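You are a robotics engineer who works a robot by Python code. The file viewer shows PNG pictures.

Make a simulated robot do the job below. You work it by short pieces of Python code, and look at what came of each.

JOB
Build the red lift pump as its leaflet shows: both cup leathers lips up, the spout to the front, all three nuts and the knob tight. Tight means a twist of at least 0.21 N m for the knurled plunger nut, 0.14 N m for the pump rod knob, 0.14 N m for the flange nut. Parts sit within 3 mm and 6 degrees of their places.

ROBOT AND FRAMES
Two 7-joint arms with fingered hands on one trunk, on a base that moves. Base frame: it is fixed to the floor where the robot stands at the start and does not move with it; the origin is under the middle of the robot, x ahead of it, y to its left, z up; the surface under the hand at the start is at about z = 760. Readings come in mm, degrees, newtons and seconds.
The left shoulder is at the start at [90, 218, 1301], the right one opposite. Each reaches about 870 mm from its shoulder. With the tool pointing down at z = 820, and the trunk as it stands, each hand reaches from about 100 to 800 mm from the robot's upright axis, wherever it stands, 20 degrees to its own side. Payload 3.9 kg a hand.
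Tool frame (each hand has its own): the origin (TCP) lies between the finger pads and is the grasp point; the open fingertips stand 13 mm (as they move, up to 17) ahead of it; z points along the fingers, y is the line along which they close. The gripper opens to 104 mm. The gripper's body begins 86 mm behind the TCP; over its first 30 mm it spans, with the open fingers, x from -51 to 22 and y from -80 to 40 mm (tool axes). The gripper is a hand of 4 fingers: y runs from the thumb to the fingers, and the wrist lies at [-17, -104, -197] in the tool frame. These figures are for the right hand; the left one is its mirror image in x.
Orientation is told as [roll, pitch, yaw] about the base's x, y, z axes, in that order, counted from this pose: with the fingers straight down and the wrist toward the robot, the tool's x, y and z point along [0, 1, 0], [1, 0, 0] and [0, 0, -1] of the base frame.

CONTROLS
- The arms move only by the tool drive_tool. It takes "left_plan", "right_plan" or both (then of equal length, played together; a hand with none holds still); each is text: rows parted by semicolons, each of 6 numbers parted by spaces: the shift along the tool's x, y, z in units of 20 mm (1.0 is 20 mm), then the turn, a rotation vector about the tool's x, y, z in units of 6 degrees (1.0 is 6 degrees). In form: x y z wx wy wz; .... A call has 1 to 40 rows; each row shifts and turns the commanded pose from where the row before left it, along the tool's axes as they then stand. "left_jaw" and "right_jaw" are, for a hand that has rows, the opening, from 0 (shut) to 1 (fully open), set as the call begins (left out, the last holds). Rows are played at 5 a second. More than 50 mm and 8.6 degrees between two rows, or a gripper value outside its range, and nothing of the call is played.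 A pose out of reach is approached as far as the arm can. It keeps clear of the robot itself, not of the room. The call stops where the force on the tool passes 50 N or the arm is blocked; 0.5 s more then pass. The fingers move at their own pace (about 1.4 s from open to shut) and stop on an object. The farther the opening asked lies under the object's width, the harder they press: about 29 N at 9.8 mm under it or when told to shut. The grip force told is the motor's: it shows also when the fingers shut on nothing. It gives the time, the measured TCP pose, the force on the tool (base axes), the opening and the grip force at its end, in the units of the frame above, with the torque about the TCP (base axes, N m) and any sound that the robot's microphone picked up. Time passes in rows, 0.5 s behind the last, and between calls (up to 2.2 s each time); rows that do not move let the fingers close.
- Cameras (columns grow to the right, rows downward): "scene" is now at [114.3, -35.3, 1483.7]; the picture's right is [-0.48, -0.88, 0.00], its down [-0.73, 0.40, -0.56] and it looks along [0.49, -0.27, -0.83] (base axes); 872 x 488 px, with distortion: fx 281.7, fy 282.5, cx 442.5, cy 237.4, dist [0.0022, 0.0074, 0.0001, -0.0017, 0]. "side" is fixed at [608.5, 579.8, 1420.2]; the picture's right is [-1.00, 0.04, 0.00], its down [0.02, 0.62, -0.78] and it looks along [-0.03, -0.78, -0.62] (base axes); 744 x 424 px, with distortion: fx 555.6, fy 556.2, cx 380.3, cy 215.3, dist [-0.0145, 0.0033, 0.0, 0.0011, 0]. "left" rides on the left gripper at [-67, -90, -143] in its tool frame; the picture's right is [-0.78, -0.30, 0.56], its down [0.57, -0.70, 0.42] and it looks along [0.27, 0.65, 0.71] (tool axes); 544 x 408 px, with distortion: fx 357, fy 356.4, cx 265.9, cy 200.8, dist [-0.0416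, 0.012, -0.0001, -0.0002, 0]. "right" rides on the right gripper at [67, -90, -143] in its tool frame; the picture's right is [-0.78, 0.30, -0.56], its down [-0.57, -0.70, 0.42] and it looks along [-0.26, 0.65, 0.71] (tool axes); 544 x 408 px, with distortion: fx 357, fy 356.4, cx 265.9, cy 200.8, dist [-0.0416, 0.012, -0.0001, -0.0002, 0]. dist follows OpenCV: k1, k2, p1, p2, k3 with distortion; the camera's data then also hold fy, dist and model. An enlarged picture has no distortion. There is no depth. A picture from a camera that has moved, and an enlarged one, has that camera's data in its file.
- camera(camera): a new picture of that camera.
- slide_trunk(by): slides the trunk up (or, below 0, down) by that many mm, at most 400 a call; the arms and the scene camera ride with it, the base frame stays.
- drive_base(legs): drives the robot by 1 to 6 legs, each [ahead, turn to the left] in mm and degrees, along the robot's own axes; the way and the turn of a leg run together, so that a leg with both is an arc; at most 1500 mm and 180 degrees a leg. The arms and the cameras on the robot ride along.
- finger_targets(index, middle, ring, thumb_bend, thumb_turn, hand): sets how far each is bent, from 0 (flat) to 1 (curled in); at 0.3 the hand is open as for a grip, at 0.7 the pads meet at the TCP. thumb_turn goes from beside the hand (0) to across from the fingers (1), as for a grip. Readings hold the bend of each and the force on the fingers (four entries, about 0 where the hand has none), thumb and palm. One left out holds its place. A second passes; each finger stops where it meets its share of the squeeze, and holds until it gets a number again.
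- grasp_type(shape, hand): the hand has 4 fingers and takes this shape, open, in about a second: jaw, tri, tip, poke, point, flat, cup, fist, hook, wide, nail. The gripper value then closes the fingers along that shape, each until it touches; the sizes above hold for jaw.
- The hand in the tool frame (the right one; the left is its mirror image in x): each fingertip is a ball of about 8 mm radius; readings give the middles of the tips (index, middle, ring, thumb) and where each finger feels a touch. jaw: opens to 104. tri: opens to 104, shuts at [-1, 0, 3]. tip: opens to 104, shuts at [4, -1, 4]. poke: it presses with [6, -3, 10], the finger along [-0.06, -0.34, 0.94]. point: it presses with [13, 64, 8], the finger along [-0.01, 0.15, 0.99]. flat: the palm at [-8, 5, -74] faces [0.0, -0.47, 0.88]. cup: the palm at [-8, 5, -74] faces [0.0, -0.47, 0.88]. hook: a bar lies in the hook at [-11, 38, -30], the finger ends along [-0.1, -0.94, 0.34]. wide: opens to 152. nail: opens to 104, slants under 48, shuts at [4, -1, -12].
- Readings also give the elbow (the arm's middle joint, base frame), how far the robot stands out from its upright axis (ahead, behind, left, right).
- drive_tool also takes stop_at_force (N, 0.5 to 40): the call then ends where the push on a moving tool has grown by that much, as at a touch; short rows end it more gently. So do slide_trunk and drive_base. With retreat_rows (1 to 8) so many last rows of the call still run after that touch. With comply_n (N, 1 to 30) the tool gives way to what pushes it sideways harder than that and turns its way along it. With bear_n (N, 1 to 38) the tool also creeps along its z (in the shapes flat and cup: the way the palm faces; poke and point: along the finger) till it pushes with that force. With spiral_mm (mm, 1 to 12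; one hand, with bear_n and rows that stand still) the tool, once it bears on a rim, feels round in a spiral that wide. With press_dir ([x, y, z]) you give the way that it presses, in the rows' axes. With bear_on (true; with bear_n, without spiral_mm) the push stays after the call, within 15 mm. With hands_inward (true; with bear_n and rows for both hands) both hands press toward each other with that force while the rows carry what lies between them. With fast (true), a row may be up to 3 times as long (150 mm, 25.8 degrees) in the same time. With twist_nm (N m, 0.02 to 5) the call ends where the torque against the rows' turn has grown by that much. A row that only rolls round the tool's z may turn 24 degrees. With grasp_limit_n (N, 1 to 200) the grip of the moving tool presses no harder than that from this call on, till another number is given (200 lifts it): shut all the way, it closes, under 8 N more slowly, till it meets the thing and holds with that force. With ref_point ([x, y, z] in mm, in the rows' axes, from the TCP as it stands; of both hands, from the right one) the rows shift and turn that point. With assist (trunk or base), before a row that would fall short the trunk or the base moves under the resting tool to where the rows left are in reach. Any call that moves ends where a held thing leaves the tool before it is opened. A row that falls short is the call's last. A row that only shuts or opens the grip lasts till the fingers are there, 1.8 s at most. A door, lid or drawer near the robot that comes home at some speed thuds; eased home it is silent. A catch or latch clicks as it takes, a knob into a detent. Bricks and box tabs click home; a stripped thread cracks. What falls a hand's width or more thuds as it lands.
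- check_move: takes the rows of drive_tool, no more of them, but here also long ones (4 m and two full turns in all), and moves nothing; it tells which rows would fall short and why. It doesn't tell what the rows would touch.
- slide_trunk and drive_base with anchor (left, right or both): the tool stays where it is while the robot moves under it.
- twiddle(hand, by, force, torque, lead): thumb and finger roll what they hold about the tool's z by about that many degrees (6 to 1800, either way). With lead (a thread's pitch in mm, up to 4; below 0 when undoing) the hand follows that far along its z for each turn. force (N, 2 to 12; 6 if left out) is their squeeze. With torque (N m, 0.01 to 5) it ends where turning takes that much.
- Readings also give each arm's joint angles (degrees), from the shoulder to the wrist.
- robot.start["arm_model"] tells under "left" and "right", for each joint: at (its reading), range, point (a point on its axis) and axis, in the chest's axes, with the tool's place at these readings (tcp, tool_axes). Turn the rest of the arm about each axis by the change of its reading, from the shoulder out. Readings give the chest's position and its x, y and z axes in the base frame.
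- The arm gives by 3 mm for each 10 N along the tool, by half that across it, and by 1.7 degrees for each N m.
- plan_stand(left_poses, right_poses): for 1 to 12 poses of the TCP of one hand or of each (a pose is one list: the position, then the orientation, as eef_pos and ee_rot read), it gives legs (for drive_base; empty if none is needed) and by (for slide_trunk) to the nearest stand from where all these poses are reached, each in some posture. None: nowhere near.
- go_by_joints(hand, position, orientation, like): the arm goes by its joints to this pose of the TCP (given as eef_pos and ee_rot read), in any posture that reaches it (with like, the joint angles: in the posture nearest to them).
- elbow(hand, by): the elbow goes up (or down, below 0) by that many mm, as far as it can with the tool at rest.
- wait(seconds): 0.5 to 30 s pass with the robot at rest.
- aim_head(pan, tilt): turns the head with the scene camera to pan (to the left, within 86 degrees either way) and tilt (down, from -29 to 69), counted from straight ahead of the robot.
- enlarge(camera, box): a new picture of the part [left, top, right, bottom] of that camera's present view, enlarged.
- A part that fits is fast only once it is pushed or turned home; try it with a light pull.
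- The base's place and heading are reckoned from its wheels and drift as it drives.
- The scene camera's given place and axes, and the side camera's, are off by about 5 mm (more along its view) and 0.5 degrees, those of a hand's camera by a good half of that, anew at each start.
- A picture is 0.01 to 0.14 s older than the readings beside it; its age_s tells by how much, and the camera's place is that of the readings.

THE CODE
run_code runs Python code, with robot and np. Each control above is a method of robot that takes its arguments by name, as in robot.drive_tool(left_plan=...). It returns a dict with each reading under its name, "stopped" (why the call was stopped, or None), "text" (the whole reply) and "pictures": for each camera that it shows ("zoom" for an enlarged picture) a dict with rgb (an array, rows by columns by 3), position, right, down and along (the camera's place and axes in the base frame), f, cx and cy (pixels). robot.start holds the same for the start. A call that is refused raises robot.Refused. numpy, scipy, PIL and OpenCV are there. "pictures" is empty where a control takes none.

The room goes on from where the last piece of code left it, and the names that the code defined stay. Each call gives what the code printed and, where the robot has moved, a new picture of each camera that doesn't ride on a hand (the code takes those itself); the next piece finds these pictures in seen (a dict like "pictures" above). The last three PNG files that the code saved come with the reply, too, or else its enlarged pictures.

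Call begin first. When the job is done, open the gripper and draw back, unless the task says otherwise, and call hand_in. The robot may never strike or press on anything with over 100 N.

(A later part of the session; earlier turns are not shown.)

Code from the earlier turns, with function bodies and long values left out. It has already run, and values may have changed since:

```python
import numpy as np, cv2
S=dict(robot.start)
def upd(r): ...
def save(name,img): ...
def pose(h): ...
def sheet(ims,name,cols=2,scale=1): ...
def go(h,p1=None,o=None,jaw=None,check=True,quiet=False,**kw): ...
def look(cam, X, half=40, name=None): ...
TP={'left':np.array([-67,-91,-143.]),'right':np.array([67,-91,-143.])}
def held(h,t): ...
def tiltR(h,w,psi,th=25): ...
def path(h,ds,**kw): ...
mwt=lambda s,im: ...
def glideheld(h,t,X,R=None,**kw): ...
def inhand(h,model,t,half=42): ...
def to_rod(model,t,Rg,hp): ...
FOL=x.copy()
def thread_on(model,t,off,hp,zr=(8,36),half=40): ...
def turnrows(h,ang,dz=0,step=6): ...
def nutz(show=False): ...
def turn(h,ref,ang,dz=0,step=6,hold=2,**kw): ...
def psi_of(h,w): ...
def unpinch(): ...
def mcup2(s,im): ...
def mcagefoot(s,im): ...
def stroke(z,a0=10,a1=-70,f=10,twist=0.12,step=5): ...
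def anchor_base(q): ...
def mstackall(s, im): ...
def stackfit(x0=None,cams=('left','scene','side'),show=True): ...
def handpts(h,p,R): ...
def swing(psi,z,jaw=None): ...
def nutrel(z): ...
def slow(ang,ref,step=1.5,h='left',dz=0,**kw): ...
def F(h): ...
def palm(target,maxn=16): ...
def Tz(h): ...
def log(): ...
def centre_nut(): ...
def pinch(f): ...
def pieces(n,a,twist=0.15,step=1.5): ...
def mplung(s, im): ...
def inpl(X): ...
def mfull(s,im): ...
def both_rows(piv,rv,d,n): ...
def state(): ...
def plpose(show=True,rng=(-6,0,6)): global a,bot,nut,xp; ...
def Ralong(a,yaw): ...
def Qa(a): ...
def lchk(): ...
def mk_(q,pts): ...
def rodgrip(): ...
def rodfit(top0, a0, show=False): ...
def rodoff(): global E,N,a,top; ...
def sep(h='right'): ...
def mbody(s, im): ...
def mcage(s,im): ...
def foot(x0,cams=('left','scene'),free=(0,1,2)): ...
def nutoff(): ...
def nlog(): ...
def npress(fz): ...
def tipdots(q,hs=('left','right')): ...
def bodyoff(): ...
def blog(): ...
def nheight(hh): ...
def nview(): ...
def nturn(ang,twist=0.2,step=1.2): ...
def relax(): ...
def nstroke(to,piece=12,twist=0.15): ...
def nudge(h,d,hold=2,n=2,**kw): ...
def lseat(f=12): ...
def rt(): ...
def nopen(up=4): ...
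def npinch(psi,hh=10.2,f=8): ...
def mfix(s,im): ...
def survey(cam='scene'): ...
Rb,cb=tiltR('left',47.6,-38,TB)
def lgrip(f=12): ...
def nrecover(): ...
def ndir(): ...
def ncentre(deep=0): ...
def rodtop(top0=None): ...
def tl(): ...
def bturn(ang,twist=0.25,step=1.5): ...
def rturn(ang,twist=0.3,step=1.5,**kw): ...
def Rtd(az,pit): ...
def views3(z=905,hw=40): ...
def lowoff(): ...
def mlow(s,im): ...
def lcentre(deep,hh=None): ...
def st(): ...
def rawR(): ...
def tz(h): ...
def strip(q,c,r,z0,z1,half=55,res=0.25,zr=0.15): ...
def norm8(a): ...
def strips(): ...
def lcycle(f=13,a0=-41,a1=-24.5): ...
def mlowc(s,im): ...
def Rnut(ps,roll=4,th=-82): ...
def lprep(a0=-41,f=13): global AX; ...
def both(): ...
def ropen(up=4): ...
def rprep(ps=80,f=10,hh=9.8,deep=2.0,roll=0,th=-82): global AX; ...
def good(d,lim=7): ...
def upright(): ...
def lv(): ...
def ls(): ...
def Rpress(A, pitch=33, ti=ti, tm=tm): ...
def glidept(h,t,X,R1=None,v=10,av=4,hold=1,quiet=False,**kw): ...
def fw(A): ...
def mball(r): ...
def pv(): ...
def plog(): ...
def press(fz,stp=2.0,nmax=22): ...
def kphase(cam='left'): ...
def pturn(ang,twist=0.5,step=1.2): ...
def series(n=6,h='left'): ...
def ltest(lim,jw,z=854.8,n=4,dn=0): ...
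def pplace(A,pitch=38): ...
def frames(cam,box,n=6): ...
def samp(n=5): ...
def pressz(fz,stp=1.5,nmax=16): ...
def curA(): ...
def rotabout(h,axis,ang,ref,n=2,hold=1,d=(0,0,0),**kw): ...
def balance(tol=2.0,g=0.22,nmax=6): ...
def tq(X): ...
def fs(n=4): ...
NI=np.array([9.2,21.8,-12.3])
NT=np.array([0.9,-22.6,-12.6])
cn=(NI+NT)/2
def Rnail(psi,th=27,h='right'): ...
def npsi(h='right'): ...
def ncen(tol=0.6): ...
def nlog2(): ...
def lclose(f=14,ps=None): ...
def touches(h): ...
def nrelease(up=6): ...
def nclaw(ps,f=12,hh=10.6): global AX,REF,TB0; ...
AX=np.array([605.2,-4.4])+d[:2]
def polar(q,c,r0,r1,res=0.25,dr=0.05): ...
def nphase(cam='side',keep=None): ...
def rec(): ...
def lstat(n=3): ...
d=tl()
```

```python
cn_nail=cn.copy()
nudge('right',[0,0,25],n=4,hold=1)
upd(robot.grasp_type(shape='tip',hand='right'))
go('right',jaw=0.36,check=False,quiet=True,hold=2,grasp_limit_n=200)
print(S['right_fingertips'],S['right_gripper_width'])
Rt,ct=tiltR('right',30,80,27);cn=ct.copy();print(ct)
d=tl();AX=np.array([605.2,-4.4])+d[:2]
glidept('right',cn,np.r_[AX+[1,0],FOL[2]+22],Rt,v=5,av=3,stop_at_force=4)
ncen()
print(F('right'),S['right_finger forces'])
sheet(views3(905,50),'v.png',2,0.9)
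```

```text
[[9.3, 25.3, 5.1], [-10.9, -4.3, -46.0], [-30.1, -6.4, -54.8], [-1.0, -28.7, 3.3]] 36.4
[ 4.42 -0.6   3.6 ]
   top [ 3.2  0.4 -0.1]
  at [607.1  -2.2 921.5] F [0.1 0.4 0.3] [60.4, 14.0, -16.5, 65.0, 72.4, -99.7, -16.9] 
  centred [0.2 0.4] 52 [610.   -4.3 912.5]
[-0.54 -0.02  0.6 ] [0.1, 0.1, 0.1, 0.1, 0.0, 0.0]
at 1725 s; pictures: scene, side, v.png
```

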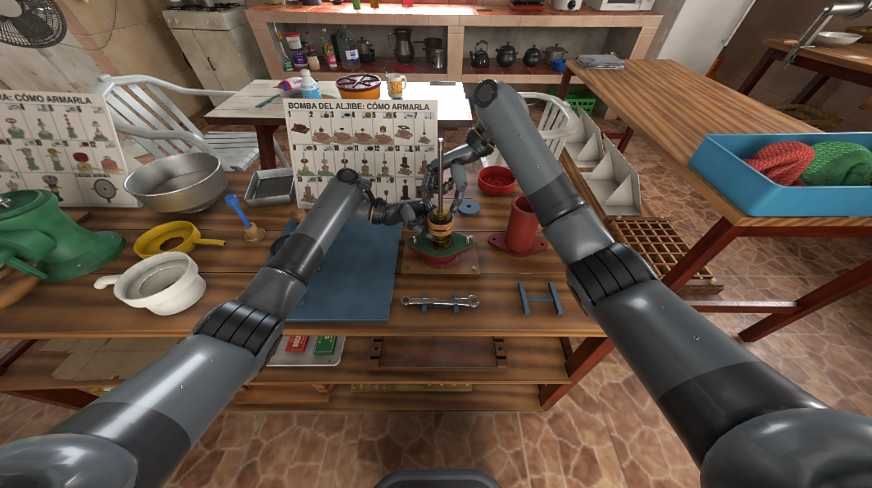

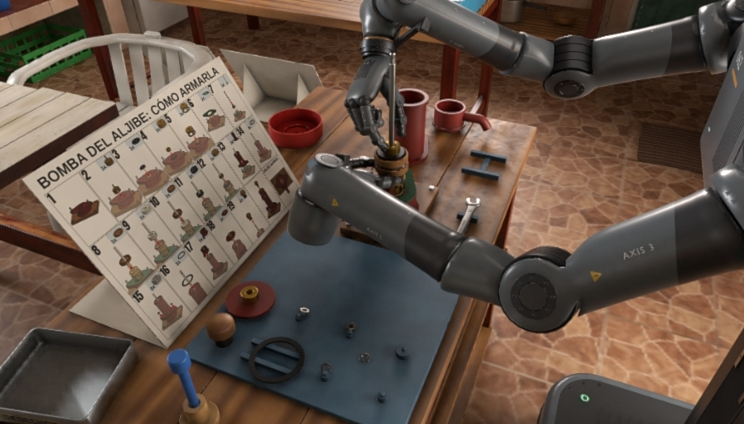

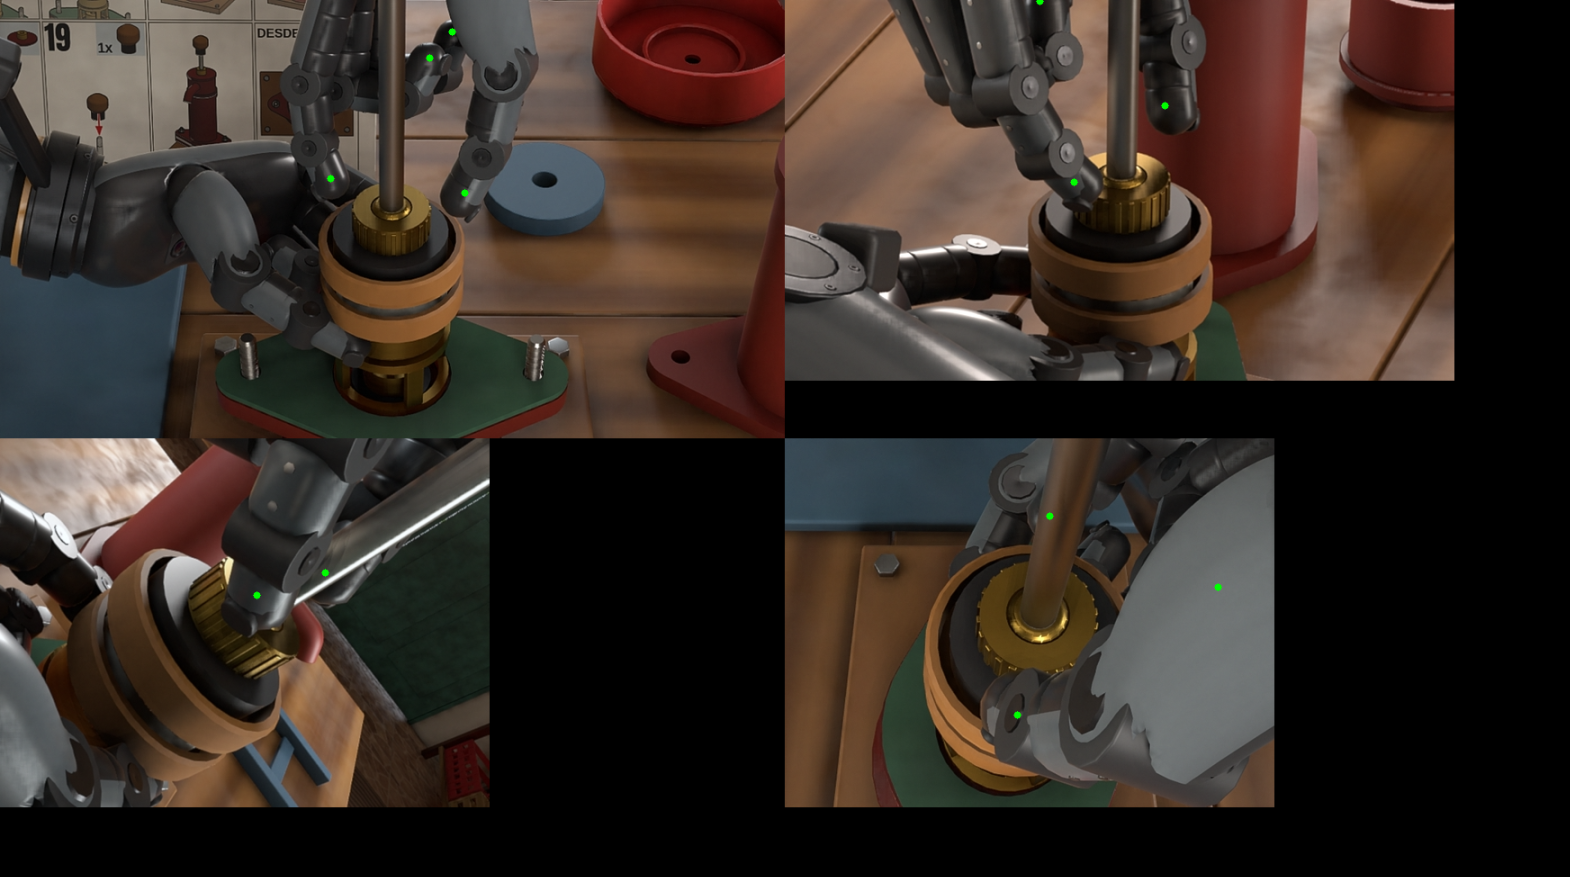

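```python
def toh(hh):
    for k in range(3):
        dz=FOL[2]+hh-held('right',cn)[2]
        if abs(dz)<0.5: break
        fz=nudge('right',[0,0,dz*0.9],n=max(1,int(abs(dz)/2)),hold=1)[2]
        if fz>2: break
npsi0=npsi
def npsi(h='right'): return psi_of(h,30)
toh(10.0);ncen();nlog2()
go('right',jaw=0.27,check=False,quiet=True,hold=2);nlog2();print(S['right_fingertips'])
sheet(views3(905,35),'v.png',2,0.9)
```

```text
centred [0.3 0.3] 53 [610.1  -4.  912.5]
  psi 80 h 9.9 F [ 0.6  0.2 -1.1] Tz -0.01 ff 0.0 0.1 0.0 gf 0.1 w 36.4 x 9.3 -1.0 touch(e,n,h) [] | L Tz -0.02 [-0.9 -0.3  2.5] 28.2 28.5 30.3 
  psi 80 h 10.2 F [0.1 0.6 0.2] Tz 0.01 ff 2.2 0.1 1.7 gf 2.2 w 27.2 x 8.8 0.1 touch(e,n,h) [[16.7, -1.0, 10.2], [-14.4, -0.7, 9.9]] | L Tz -0.02 [-0.7 -0.7  1.6] 28.5 28.5 30.3 
[[8.8, 20.6, 4.8], [-11.7, -2.8, -52.8], [-29.7, -5.9, -59.7], [0.1, -22.2, 3.9]]
at 1729 s; pictures: scene, side, v.png
```

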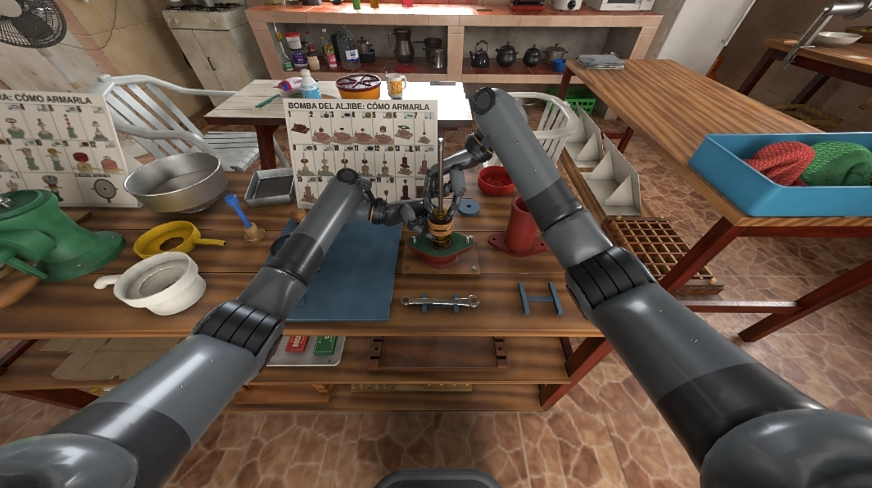

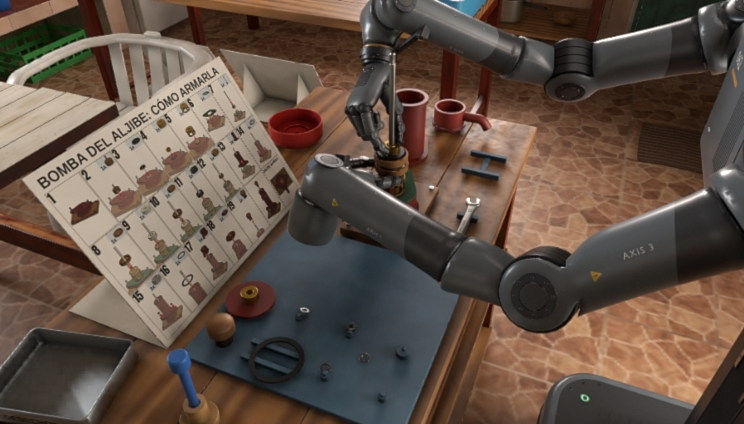

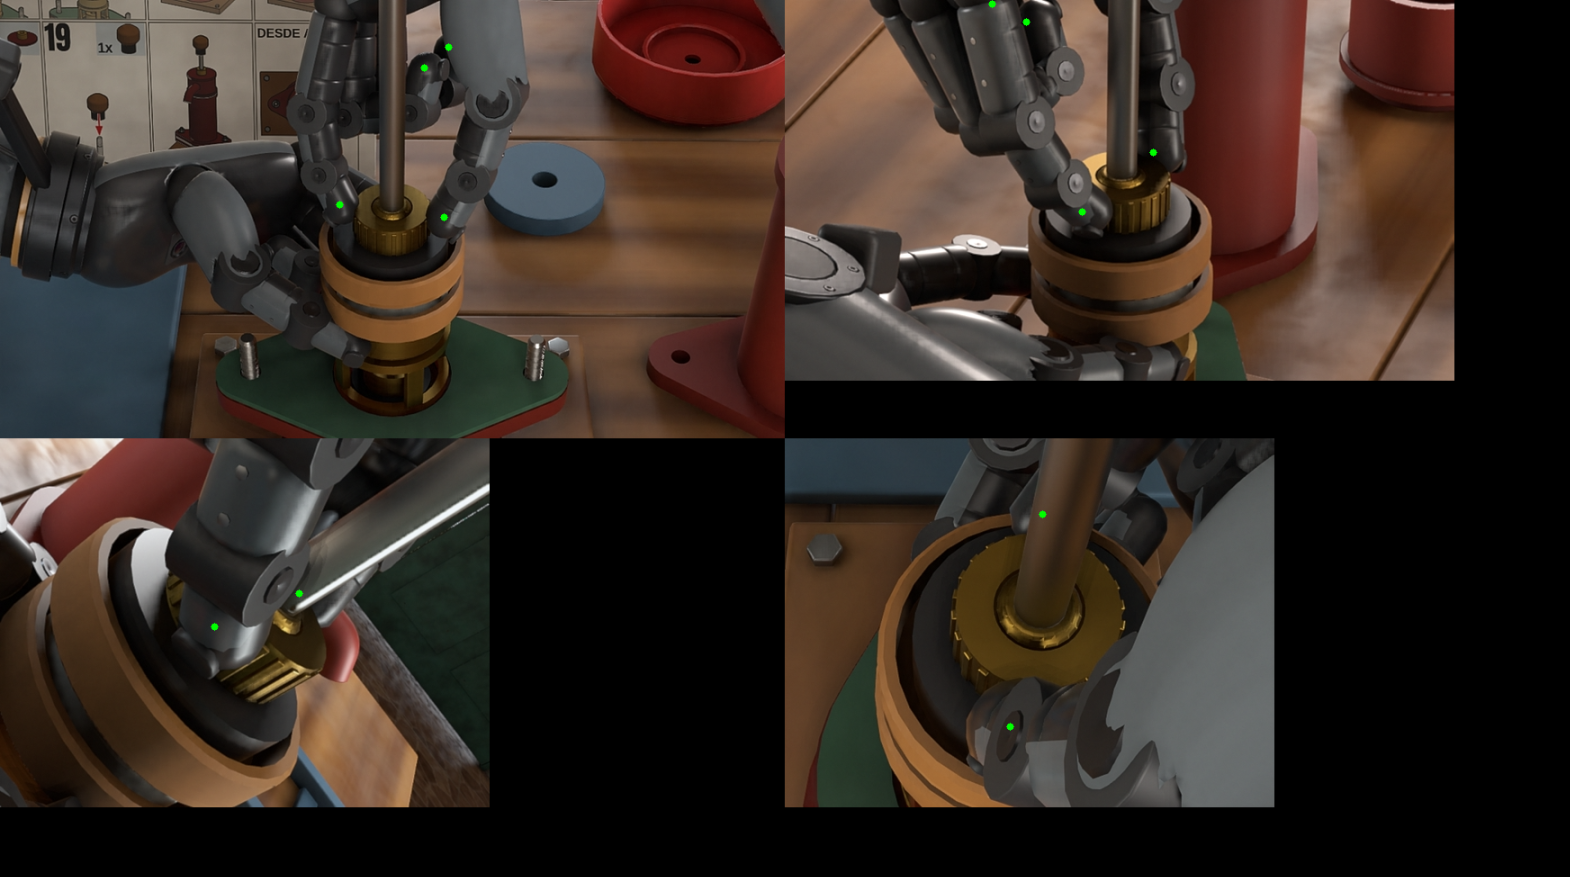

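```python
for k in range(4):
    f=nudge('right',[0,0,-0.9],n=1,hold=1);nlog2()
    if f[2]>2.0: break
r=go('right',jaw=0.14,check=False,quiet=True,hold=1);nlog2()
for k in range(2): upd(robot.wait(seconds=0.5));nlog2()
print(S['right_fingertips']);tl()
sheet(views3(905,35),'v.png',2,0.9)
```

```text
psi 80 h 9.6 F [-0.9  1.1  1.8] Tz 0.01 ff 3.1 0.0 1.8 gf 2.7 w 29.3 x 8.5 0.4 touch(e,n,h) [[15.6, -4.1, 9.1], [-14.6, -2.8, 10.0]] | L Tz -0.06 [-0.3  0.3  0.6] 27.9 27.5 30.1 
  psi 80 h 9.7 F [-1.5  1.3  4.3] Tz 0.06 ff 0.1 0.1 0.1 gf 0.8 w 27.9 x 8.5 0.4 touch(e,n,h) [] | L Tz -0.00 [ 0.6  0.1 -0.3] 16.8 16.5 30.0 
  psi 80 h 12.3 F [-0.2  0.5  4.2] Tz 0.02 ff 15.5 0.1 13.9 gf 26.0 w 21.5 x 7.6 -3.2 touch(e,n,h) [[15.6, 0.0, 12.2], [-14.6, -3.8, 12.7]] | L Tz 0.02 [0.5 0.1 0.2] 24.1 22.9 27.1 
  psi 80 h 14.4 F [ 4.4 -0.   8.5] Tz 0.00 ff 0.0 0.1 0.1 gf 15.8 w 15.5 x 6.7 -3.3 touch(e,n,h) [] | L Tz 0.05 [-2.9 -0.4  1.4] 19.0 23.8 26.9 
  psi 80 h 14.4 F [8.8 2.  9.4] Tz 0.07 ff 0.1 0.0 0.1 gf 0.2 w 14.4 x 8.1 -3.2 touch(e,n,h) [] | L Tz -0.09 [-9.3 -2.6  4.6] 18.3 22.1 27.7 
[[8.1, 11.9, 3.0], [-10.9, -4.5, -49.9], [-29.7, -6.5, -58.0], [-3.2, -3.6, -1.2]]
   top [ 13.9 -11.3  -3.2]
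at 1733 s; pictures: scene, side, v.png
```

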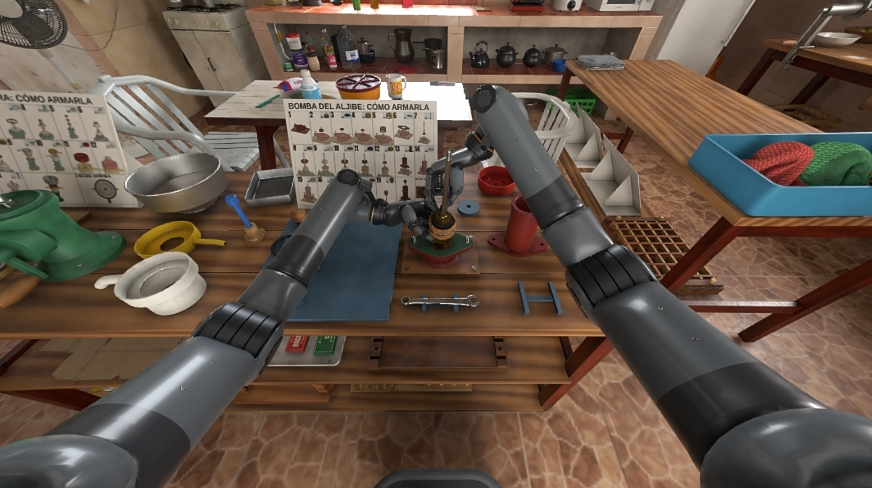

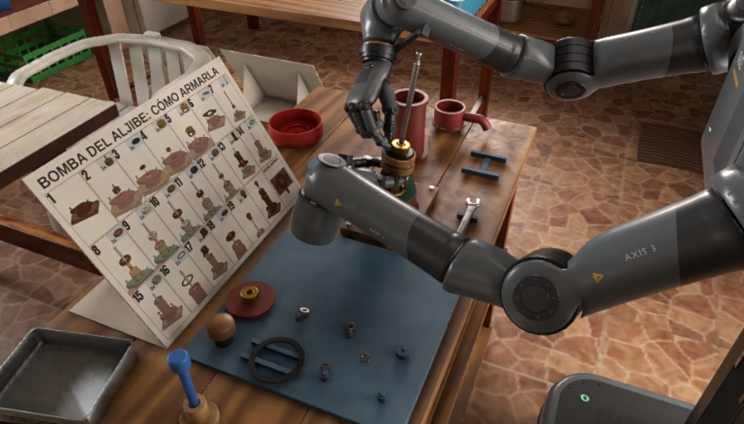

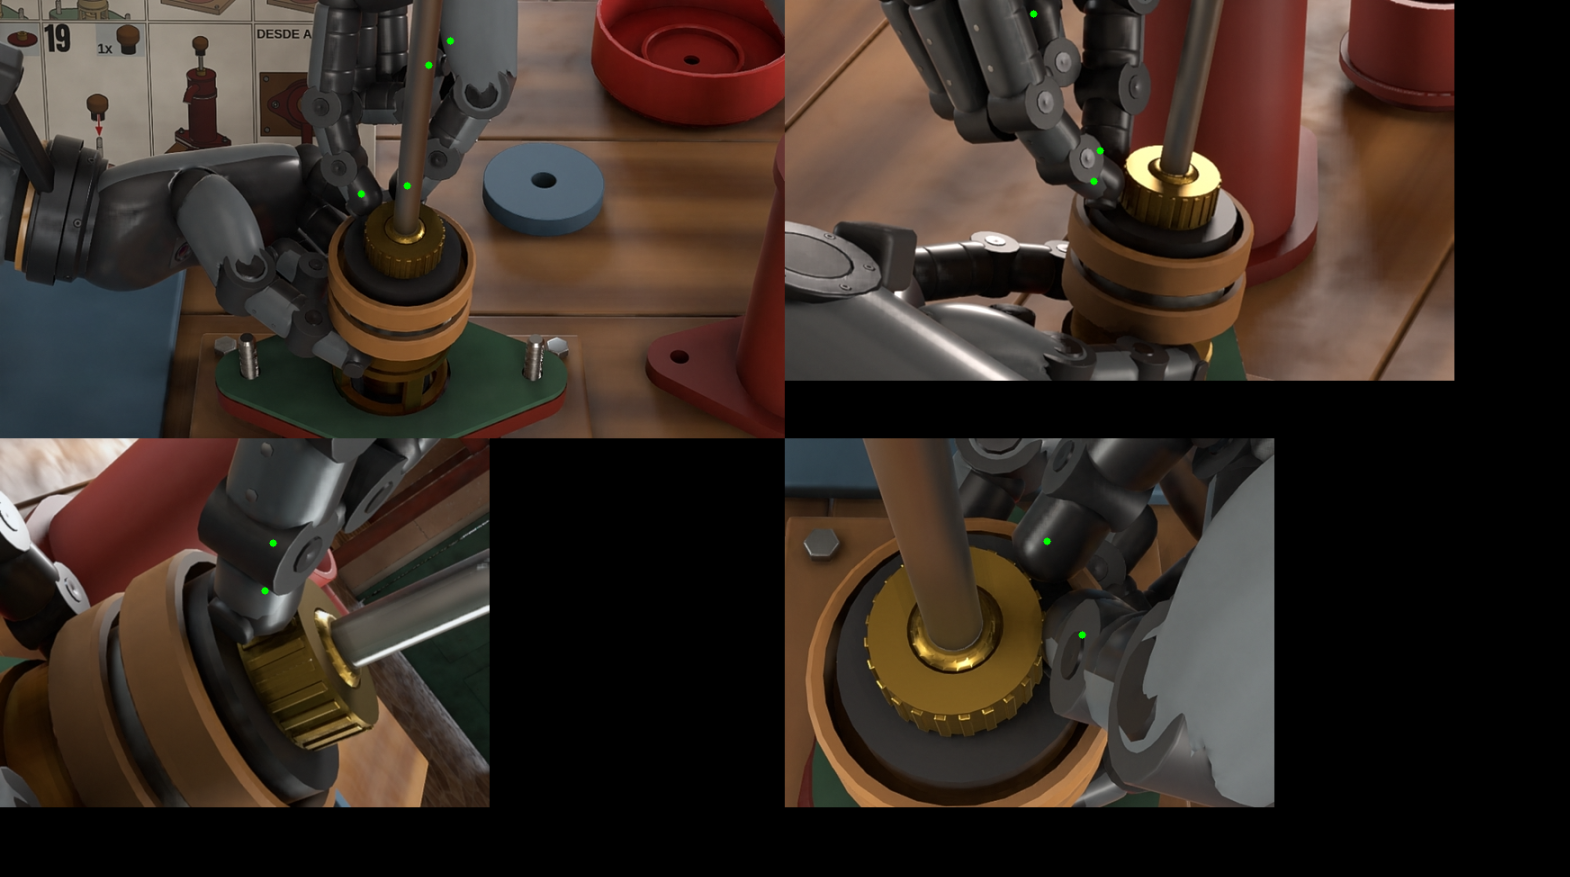

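```python
nudge('right',[3,1,5],n=3,hold=1,right_jaw=0.4);nlog2()
nudge('right',[0,0,10],n=3,hold=1);nlog2()
lstat(2);tl()
sheet(views3(890,60),'v.png',2,0.8)
```

```text
psi 80 h 16.0 F [8.  3.6 5.6] Tz 0.11 ff 0.1 0.0 0.1 gf 0.0 w 37.7 x 8.7 -1.0 touch(e,n,h) [] | L Tz -0.13 [-8.4 -4.   6.7] 20.1 23.4 27.7 
  psi 80 h 23.4 F [-0.3 -0.5 -0.3] Tz -0.03 ff 0.0 0.0 0.0 gf 0.1 w 41.6 x 8.7 -0.2 touch(e,n,h) [] | L Tz -0.00 [-0.2  1.4 -0.3] 21.2 22.0 27.7 
   L ff 21.2 21.9 gf 20.5 w 27.7 sep 51.2 tipz [5.2 2.8] F [-0.4  0.9 -0.9] Tz -0.03
   L ff 21.2 21.8 gf 20.6 w 27.7 sep 51.2 tipz [5.2 2.8] F [-0.1  0.6 -0.2] Tz -0.0
   top [-9.3  2.6  0.1]
at 1736 s; pictures: scene, side, v.png
```

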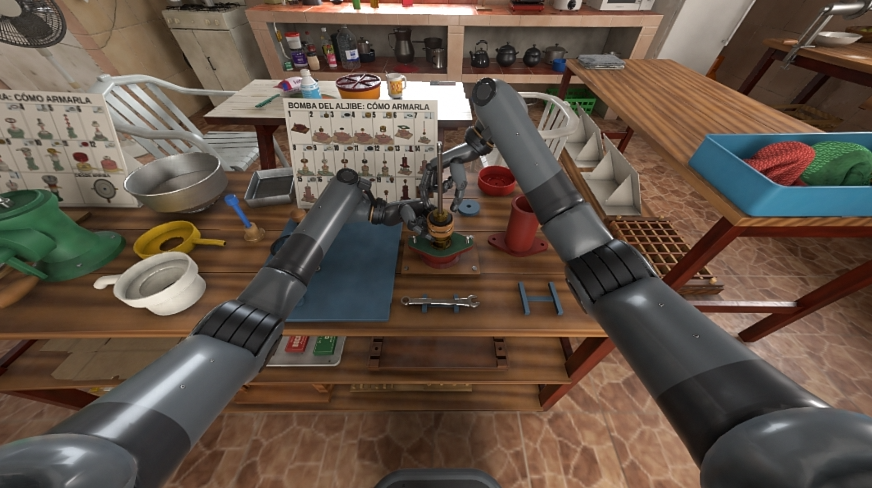

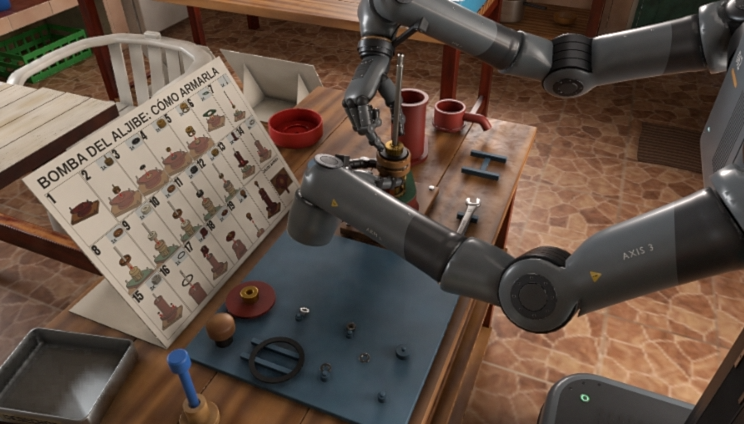

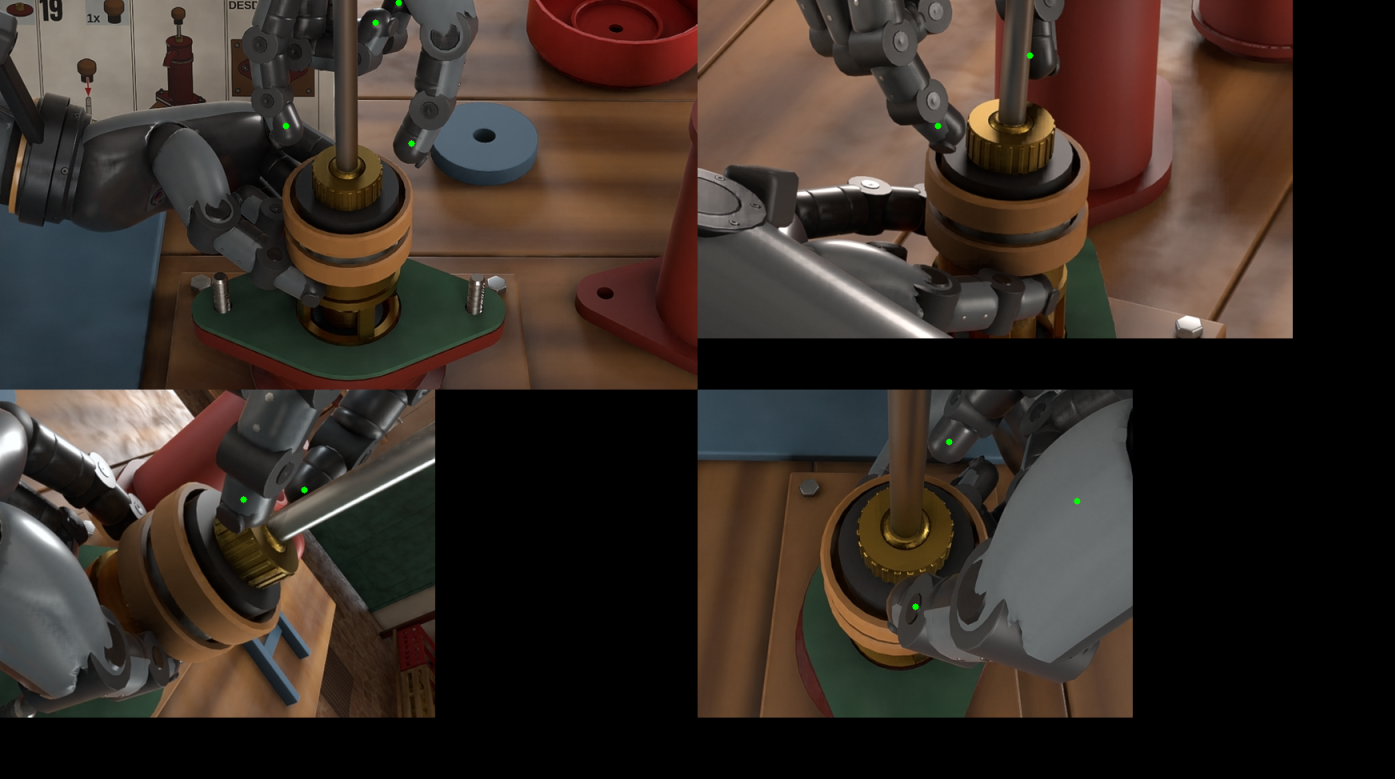

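```python
go('left',jaw=0.52,check=False,quiet=True,hold=3);lstat(1);tl()
survey('scene');im1=survey.im
sheet([im1]+views3(870,60)[1:],'v.png',2,0.9)
```

```text
L ff 0.0 0.2 gf 0.0 w 55.6 sep 71.3 tipz [3.4 3.6] F [-0.6 -0.1 -0.5] Tz 0.04
   top [ 0.6 -0.2 -0.1]
  anchor (array([-0.8, -0.3,  1.3]), 73, 0.06)
  gasket [ 1.2 -0.1  0.1] 124 0.04
  cage [-0.4  0.7] 24 0.21
  plunger [ 0.7 -0.2] 77 0.17
at 1739 s; pictures: scene, side, v.png
```

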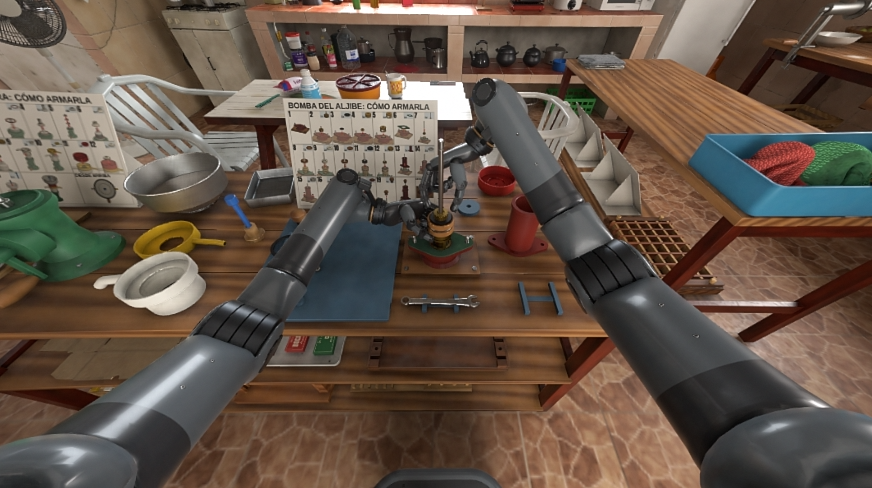

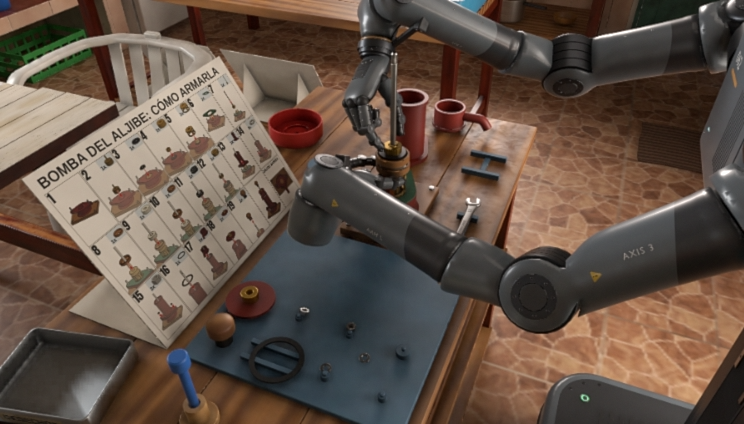

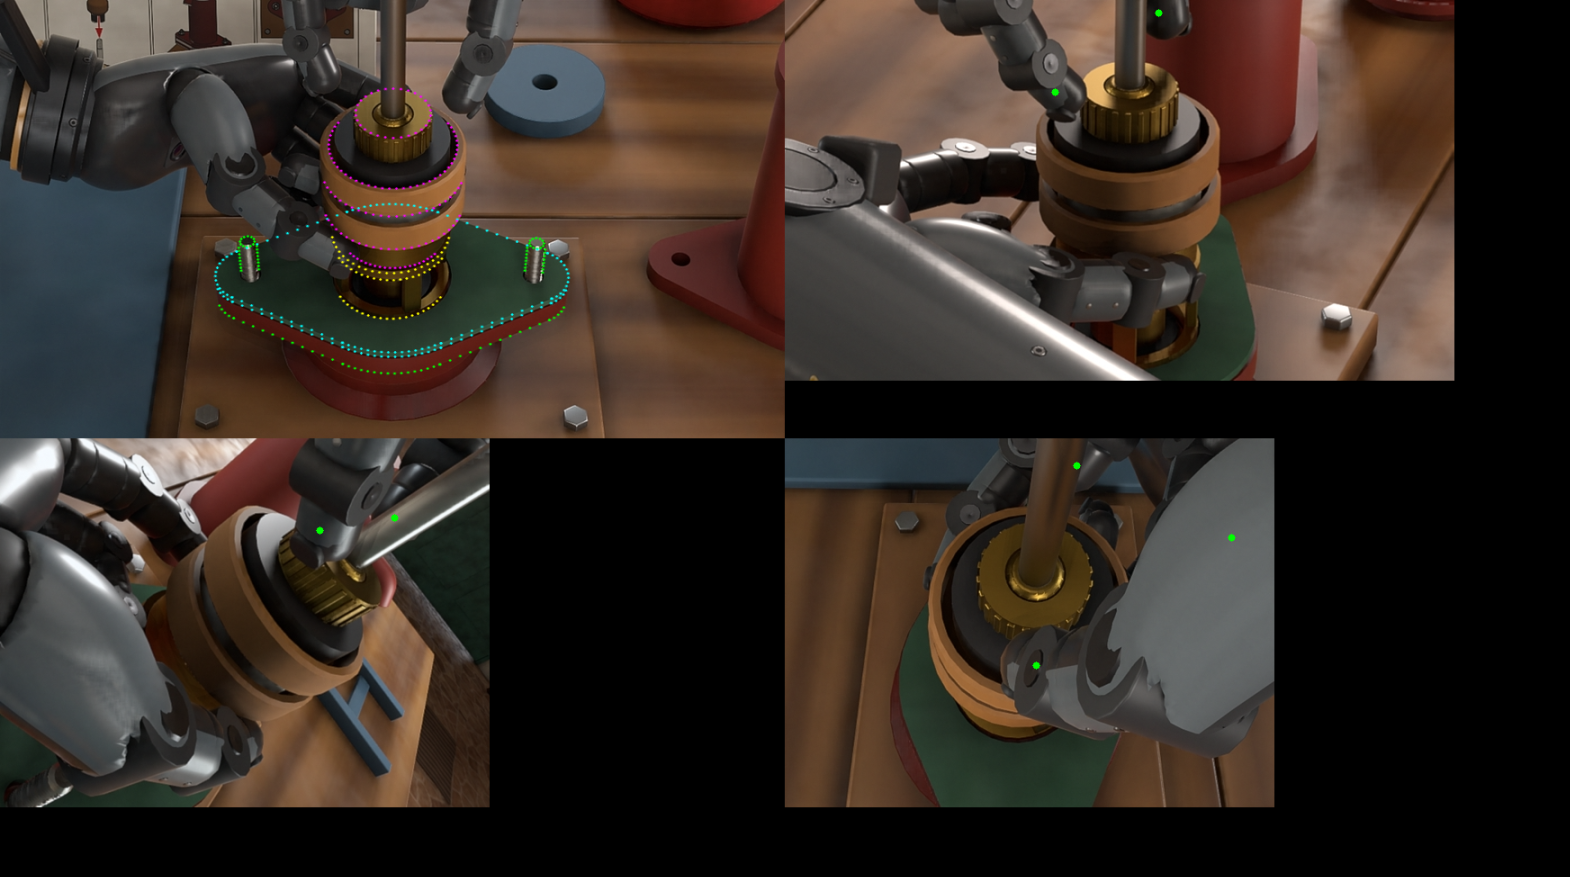

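```python
def lcen(d=None):
    d=tl() if d is None else d
    for k in range(3):
        m_=np.r_[np.array([605.4,-5.6])+d[:2],854.8]-held('left',cb)
        if np.linalg.norm(m_)<0.9: break
        nudge('left',m_*0.8,n=2,hold=1)
def lrow(tag=''):
    ft=np.array(S['left_fingertips'])[[0,3]];p,R=pose('left')
    print('  ',tag,'z %.1f'%held('left',cb)[2],'F',F('left').round(1),'ff',S['left_finger forces'][0],S['left_finger forces'][4],'gf',S['left_finger_force'],'w',S['left_gripper_width'],'sep %.1f'%np.linalg.norm(ft[0]-ft[1]),[(p+R@t-np.r_[AX,845.5]).round(1).tolist() for t in touches('left')])
d=tl();AX=np.array([605.2,-4.4])+d[:2];lcen(d)
go('left',jaw=0.1,check=False,grasp_limit_n=2.5,hold=4,quiet=True);lrow('shut')
upd(robot.wait(seconds=1));lrow('wait')
for k in range(5):
    nudge('left',[0,0,1.0],n=1,hold=2);lrow('up')
for k in range(3): upd(robot.wait(seconds=1));lrow('wait')
tl()
save('r.png',look('scene',np.r_[AX,860],45)['rgb'])
```

```text
top [ 0.6 -0.2 -0.1]
   shut z 854.5 F [0.5 0.2 0.3] ff 2.1 1.9 gf 2.7 w 43.4 sep 60.9 [[17.9, -15.3, 8.5], [-19.4, 15.6, 10.6]]
   wait z 854.5 F [ 0.5 -0.2 -0.2] ff 2.1 1.9 gf 2.8 w 43.4 sep 60.9 [[17.2, -15.8, 8.6], [-19.4, 15.3, 11.0]]
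   up z 856.4 F [ 0.2 -0.2 -1.4] ff 2.0 2.6 gf 2.6 w 43.0 sep 60.9 [[16.4, -16.6, 11.6], [-20.7, 17.3, 14.7]]
   up z 855.7 F [-0.1 -0.1 -2.9] ff 2.3 3.4 gf 2.6 w 42.9 sep 61.1 [[19.4, -16.6, 12.7], [-20.8, 17.3, 13.0]]
   up z 858.2 F [ 0.1 -0.6 -2.9] ff 2.3 2.5 gf 2.8 w 42.3 sep 59.1 [[20.1, -17.7, 14.6], [-22.2, 18.5, 17.5]]
   up z 858.5 F [-0.1 -0.3 -3.9] ff 3.8 2.9 gf 2.3 w 42.4 sep 58.1 [[20.7, -17.3, 14.7], [-20.4, 19.5, 15.5]]
   up z 858.0 F [-0.  -0.  -5.3] ff 4.1 3.5 gf 2.5 w 42.4 sep 58.1 [[21.4, -15.7, 14.9], [-20.2, 21.4, 15.4]]
   wait z 858.0 F [ 0.2 -0.  -5.4] ff 4.1 3.6 gf 2.5 w 41.6 sep 57.7 [[20.8, -15.3, 15.2], [-20.1, 22.0, 15.4]]
   wait z 858.0 F [-0.  -0.  -5.5] ff 4.4 3.7 gf 2.7 w 40.9 sep 57.7 [[20.6, -15.8, 15.0], [-20.8, 21.2, 15.7]]
   wait z 858.0 F [ 0.1 -0.  -5.3] ff 4.4 3.7 gf 2.8 w 40.9 sep 57.7 [[21.6, -15.6, 15.9], [-20.0, 22.3, 15.6]]
   top [-2.3  0.1  0.2]
at 1749 s; pictures: scene, side, r.png
```

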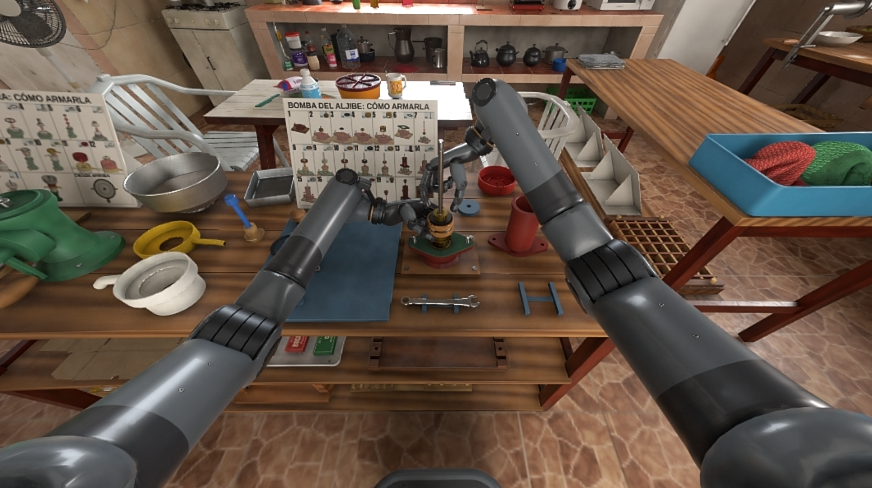

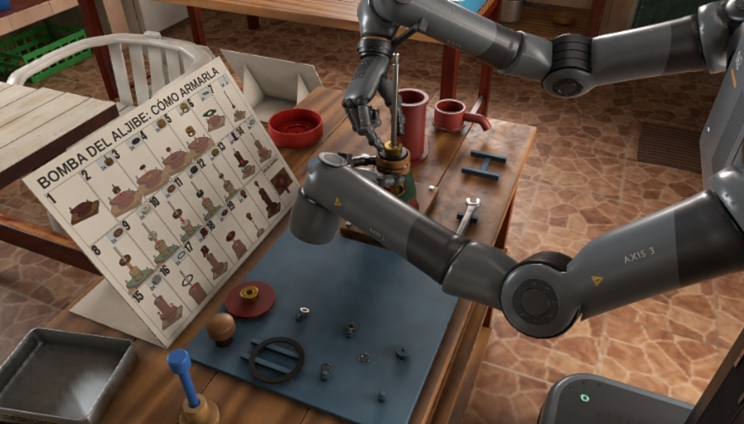

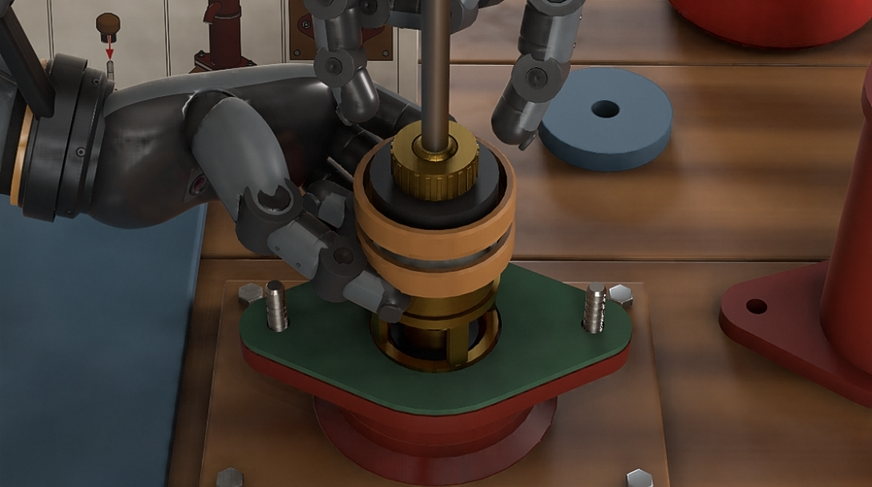

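```python
nudge('left',[0,0,-4.2],n=3,hold=1);lrow('down')
go('left',jaw=0.52,check=False,quiet=True,hold=2)
d=tl();AX=np.array([605.2,-4.4])+d[:2]
def rrow(tag=''):
    ft=np.array(S['right_fingertips'])[[0,3]];p,R=pose('right');ps=npsi();ff=S['right_finger forces']
    o=np.r_[AX,FOL[2]];enh=lambda x:[round(float(v),1) for v in((x-o)@fw(ps),(x-o)@fw(ps+90),(x-o)[2])]
    f=F('right')
    print('  ',tag,'psi %.1f'%ps,'F(e,n,z)',[round(float(v),1) for v in(f@fw(ps),f@fw(ps+90),f[2])],'Tz %.2f'%tq(np.r_[AX,909])[2],'ff',ff[0],ff[4],'gf',S['right_finger_force'],'w',S['right_gripper_width'],'tips',ft.tolist(),'c',enh(held('right',cn)),'touch',[enh(p+R@t) for t in touches('right')],(S['stopped'] or '')[:60])
go('right',jaw=0.36,check=False,quiet=True,hold=1)
glidept('right',cn,np.r_[AX+[-1.3,0.5],FOL[2]+20],tiltR('right',30,75,27)[0],v=4,av=3,stop_at_force=4,quiet=True);ncen()
toh(10.3);ncen();rrow('open')
go('right',jaw=0.14,check=False,quiet=True,hold=3,grasp_limit_n=4);rrow('4N')
upd(robot.wait(seconds=1));rrow('wait');tl()
sheet(views3(905,35),'v.png',2,0.8)
```

```text
down z 856.6 F [0.  1.2 0.1] ff 2.4 2.7 gf 2.1 w 40.8 sep 57.5 [[18.7, -15.1, 11.0], [-18.9, 18.3, 15.2]]
   top [ 0.3  0.4 -0. ]
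  centred [-0.4  0.3] 49 [606.1  -4.6 912.5]
  centred [0.4 0.3] 55 [606.6  -4.2 912.5]
   open psi 74.9 F(e,n,z) [0.3, -0.3, 1.2] Tz 0.04 ff 0.1 0.1 gf 0.0 w 34.0 tips [[8.8, 25.4, 4.3], [-0.1, -26.9, 2.4]] c [0.1, -0.4, 10.7] touch [] 
   4N psi 74.9 F(e,n,z) [0.3, 0.1, 0.1] Tz -0.00 ff 3.4 2.6 gf 3.7 w 25.9 tips [[8.0, 18.7, 3.6], [0.2, -21.6, 1.8]] c [0.6, -0.3, 10.6] touch [[16.5, -1.1, 10.5], [-13.6, -0.3, 11.0]] 
   wait psi 74.9 F(e,n,z) [1.0, 0.3, 0.2] Tz -0.01 ff 3.5 2.4 gf 3.2 w 25.1 tips [[8.0, 18.7, 3.6], [0.6, -19.8, 2.3]] c [0.6, -0.4, 10.7] touch [[16.0, -0.7, 10.4], [-14.3, 0.5, 11.0]] 
   top [ 0.3 -0.1 -0.2]
at 1759 s; pictures: scene, side, v.png
```

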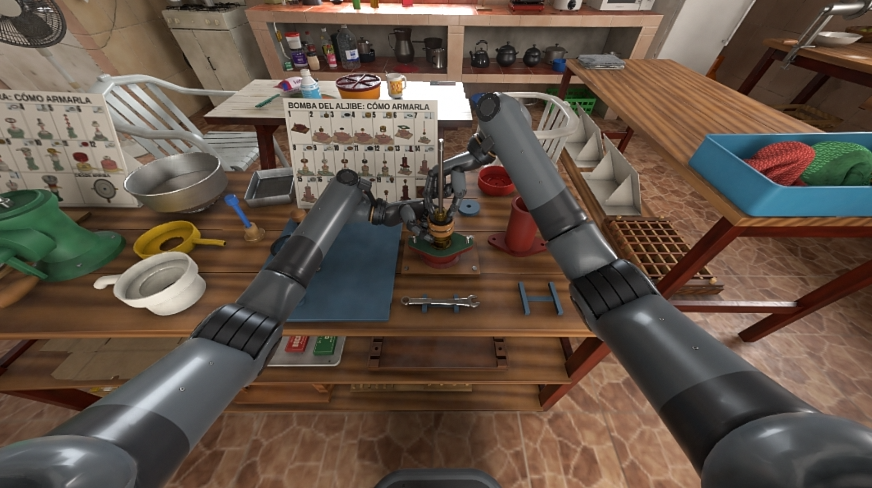

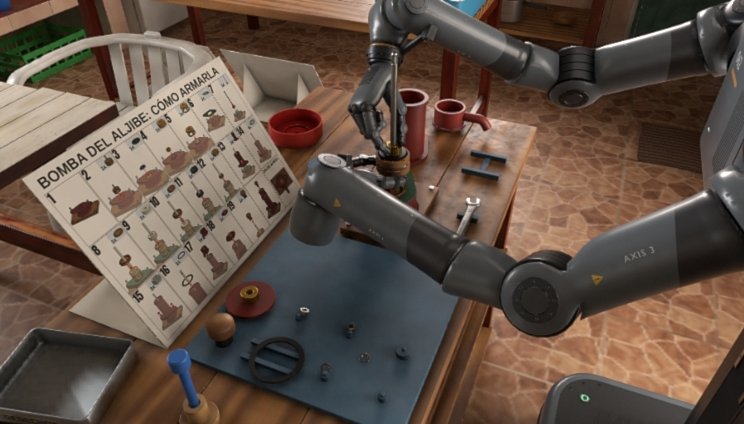

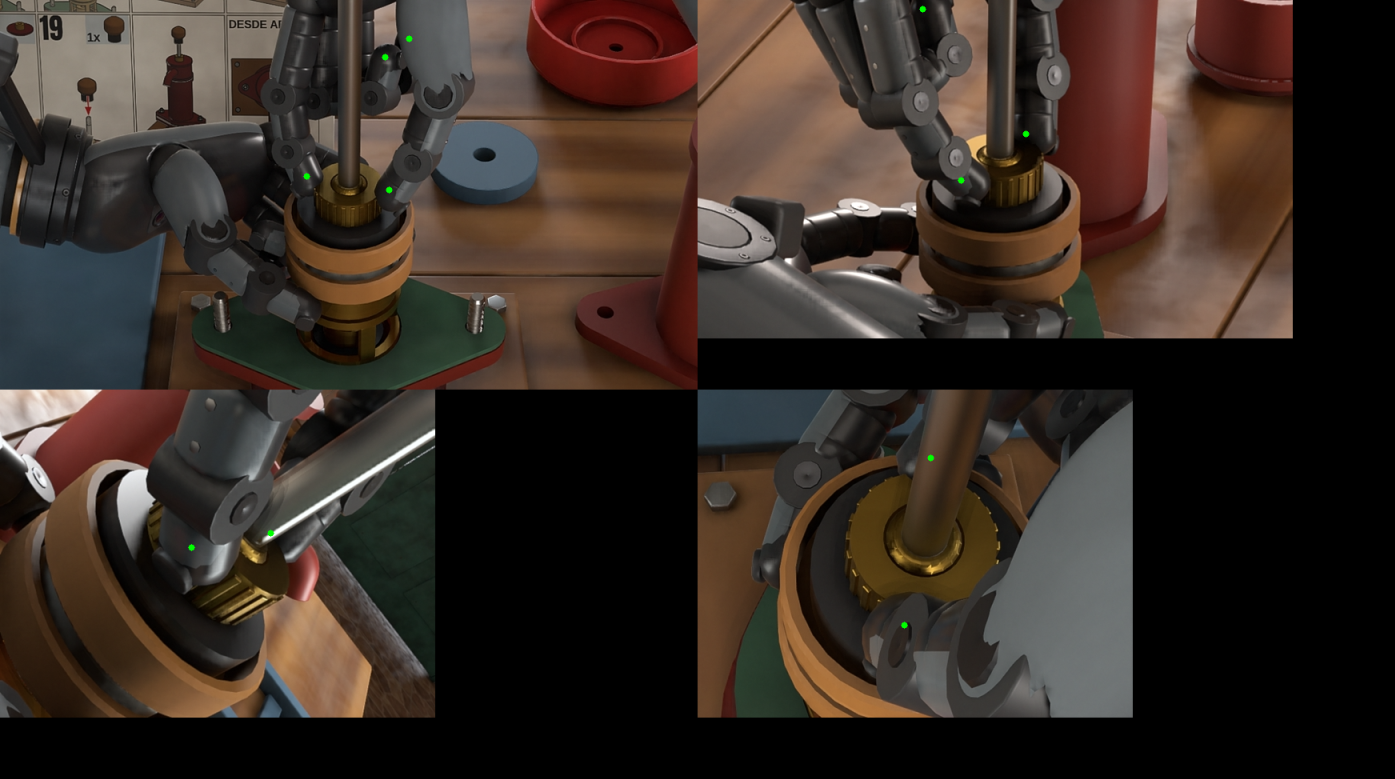

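```python
for k in range(4):
    nudge('right',[0,0,1.0],n=1,hold=2);rrow('up')
    if len(touches('right'))<2: break
upd(robot.wait(seconds=1));rrow('wait')
upd(robot.wait(seconds=1));rrow('wait');tl()
sheet(views3(905,35),'v.png',2,0.8)
```

```text
up psi 74.9 F(e,n,z) [1.0, 0.4, 0.1] Tz -0.01 ff 3.3 2.6 gf 4.3 w 25.0 tips [[8.0, 18.7, 3.6], [-0.4, -21.1, 2.6]] c [0.7, -0.5, 10.9] touch [[16.7, -1.2, 10.3], [-13.4, -1.2, 11.2]] 
   up psi 74.9 F(e,n,z) [0.3, 0.6, -0.6] Tz -0.02 ff 3.3 2.7 gf 4.6 w 24.9 tips [[8.0, 18.7, 3.6], [-0.4, -21.1, 2.6]] c [0.8, -0.6, 11.0] touch [[16.9, -1.6, 10.5], [-13.7, -0.2, 10.8]] 
   up psi 74.9 F(e,n,z) [0.1, 0.5, -1.1] Tz -0.00 ff 3.0 2.8 gf 3.7 w 24.8 tips [[8.0, 18.7, 3.6], [-0.4, -21.1, 2.6]] c [0.0, -0.7, 10.8] touch [[14.6, -1.4, 11.0], [-15.8, -1.0, 11.0]] 
   up psi 74.9 F(e,n,z) [0.5, 0.4, 0.9] Tz 0.01 ff 2.4 1.2 gf 3.1 w 22.4 tips [[8.2, 17.6, 3.9], [-0.2, -17.2, 2.4]] c [0.6, -0.3, 15.3] touch [[15.6, -1.6, 12.7], [-13.0, -0.2, 11.8]] 
   wait psi 74.9 F(e,n,z) [0.6, 0.0, 3.0] Tz -0.01 ff 4.1 2.4 gf 4.1 w 19.5 tips [[7.2, 15.5, 4.1], [-0.2, -16.0, 2.7]] c [-0.0, -1.4, 16.4] touch [[15.3, -1.5, 10.7], [-14.0, -2.9, 12.3]] 
   wait psi 74.9 F(e,n,z) [0.5, -0.1, 4.2] Tz 0.01 ff 4.2 2.8 gf 4.1 w 19.1 tips [[7.2, 15.5, 4.1], [-0.2, -16.0, 2.7]] c [0.0, -1.5, 16.4] touch [[15.9, -0.9, 10.4], [-14.3, -3.0, 12.7]] 
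   top [ 0.3 -0.1 -0.2]
at 1764 s; pictures: scene, side, v.png
```

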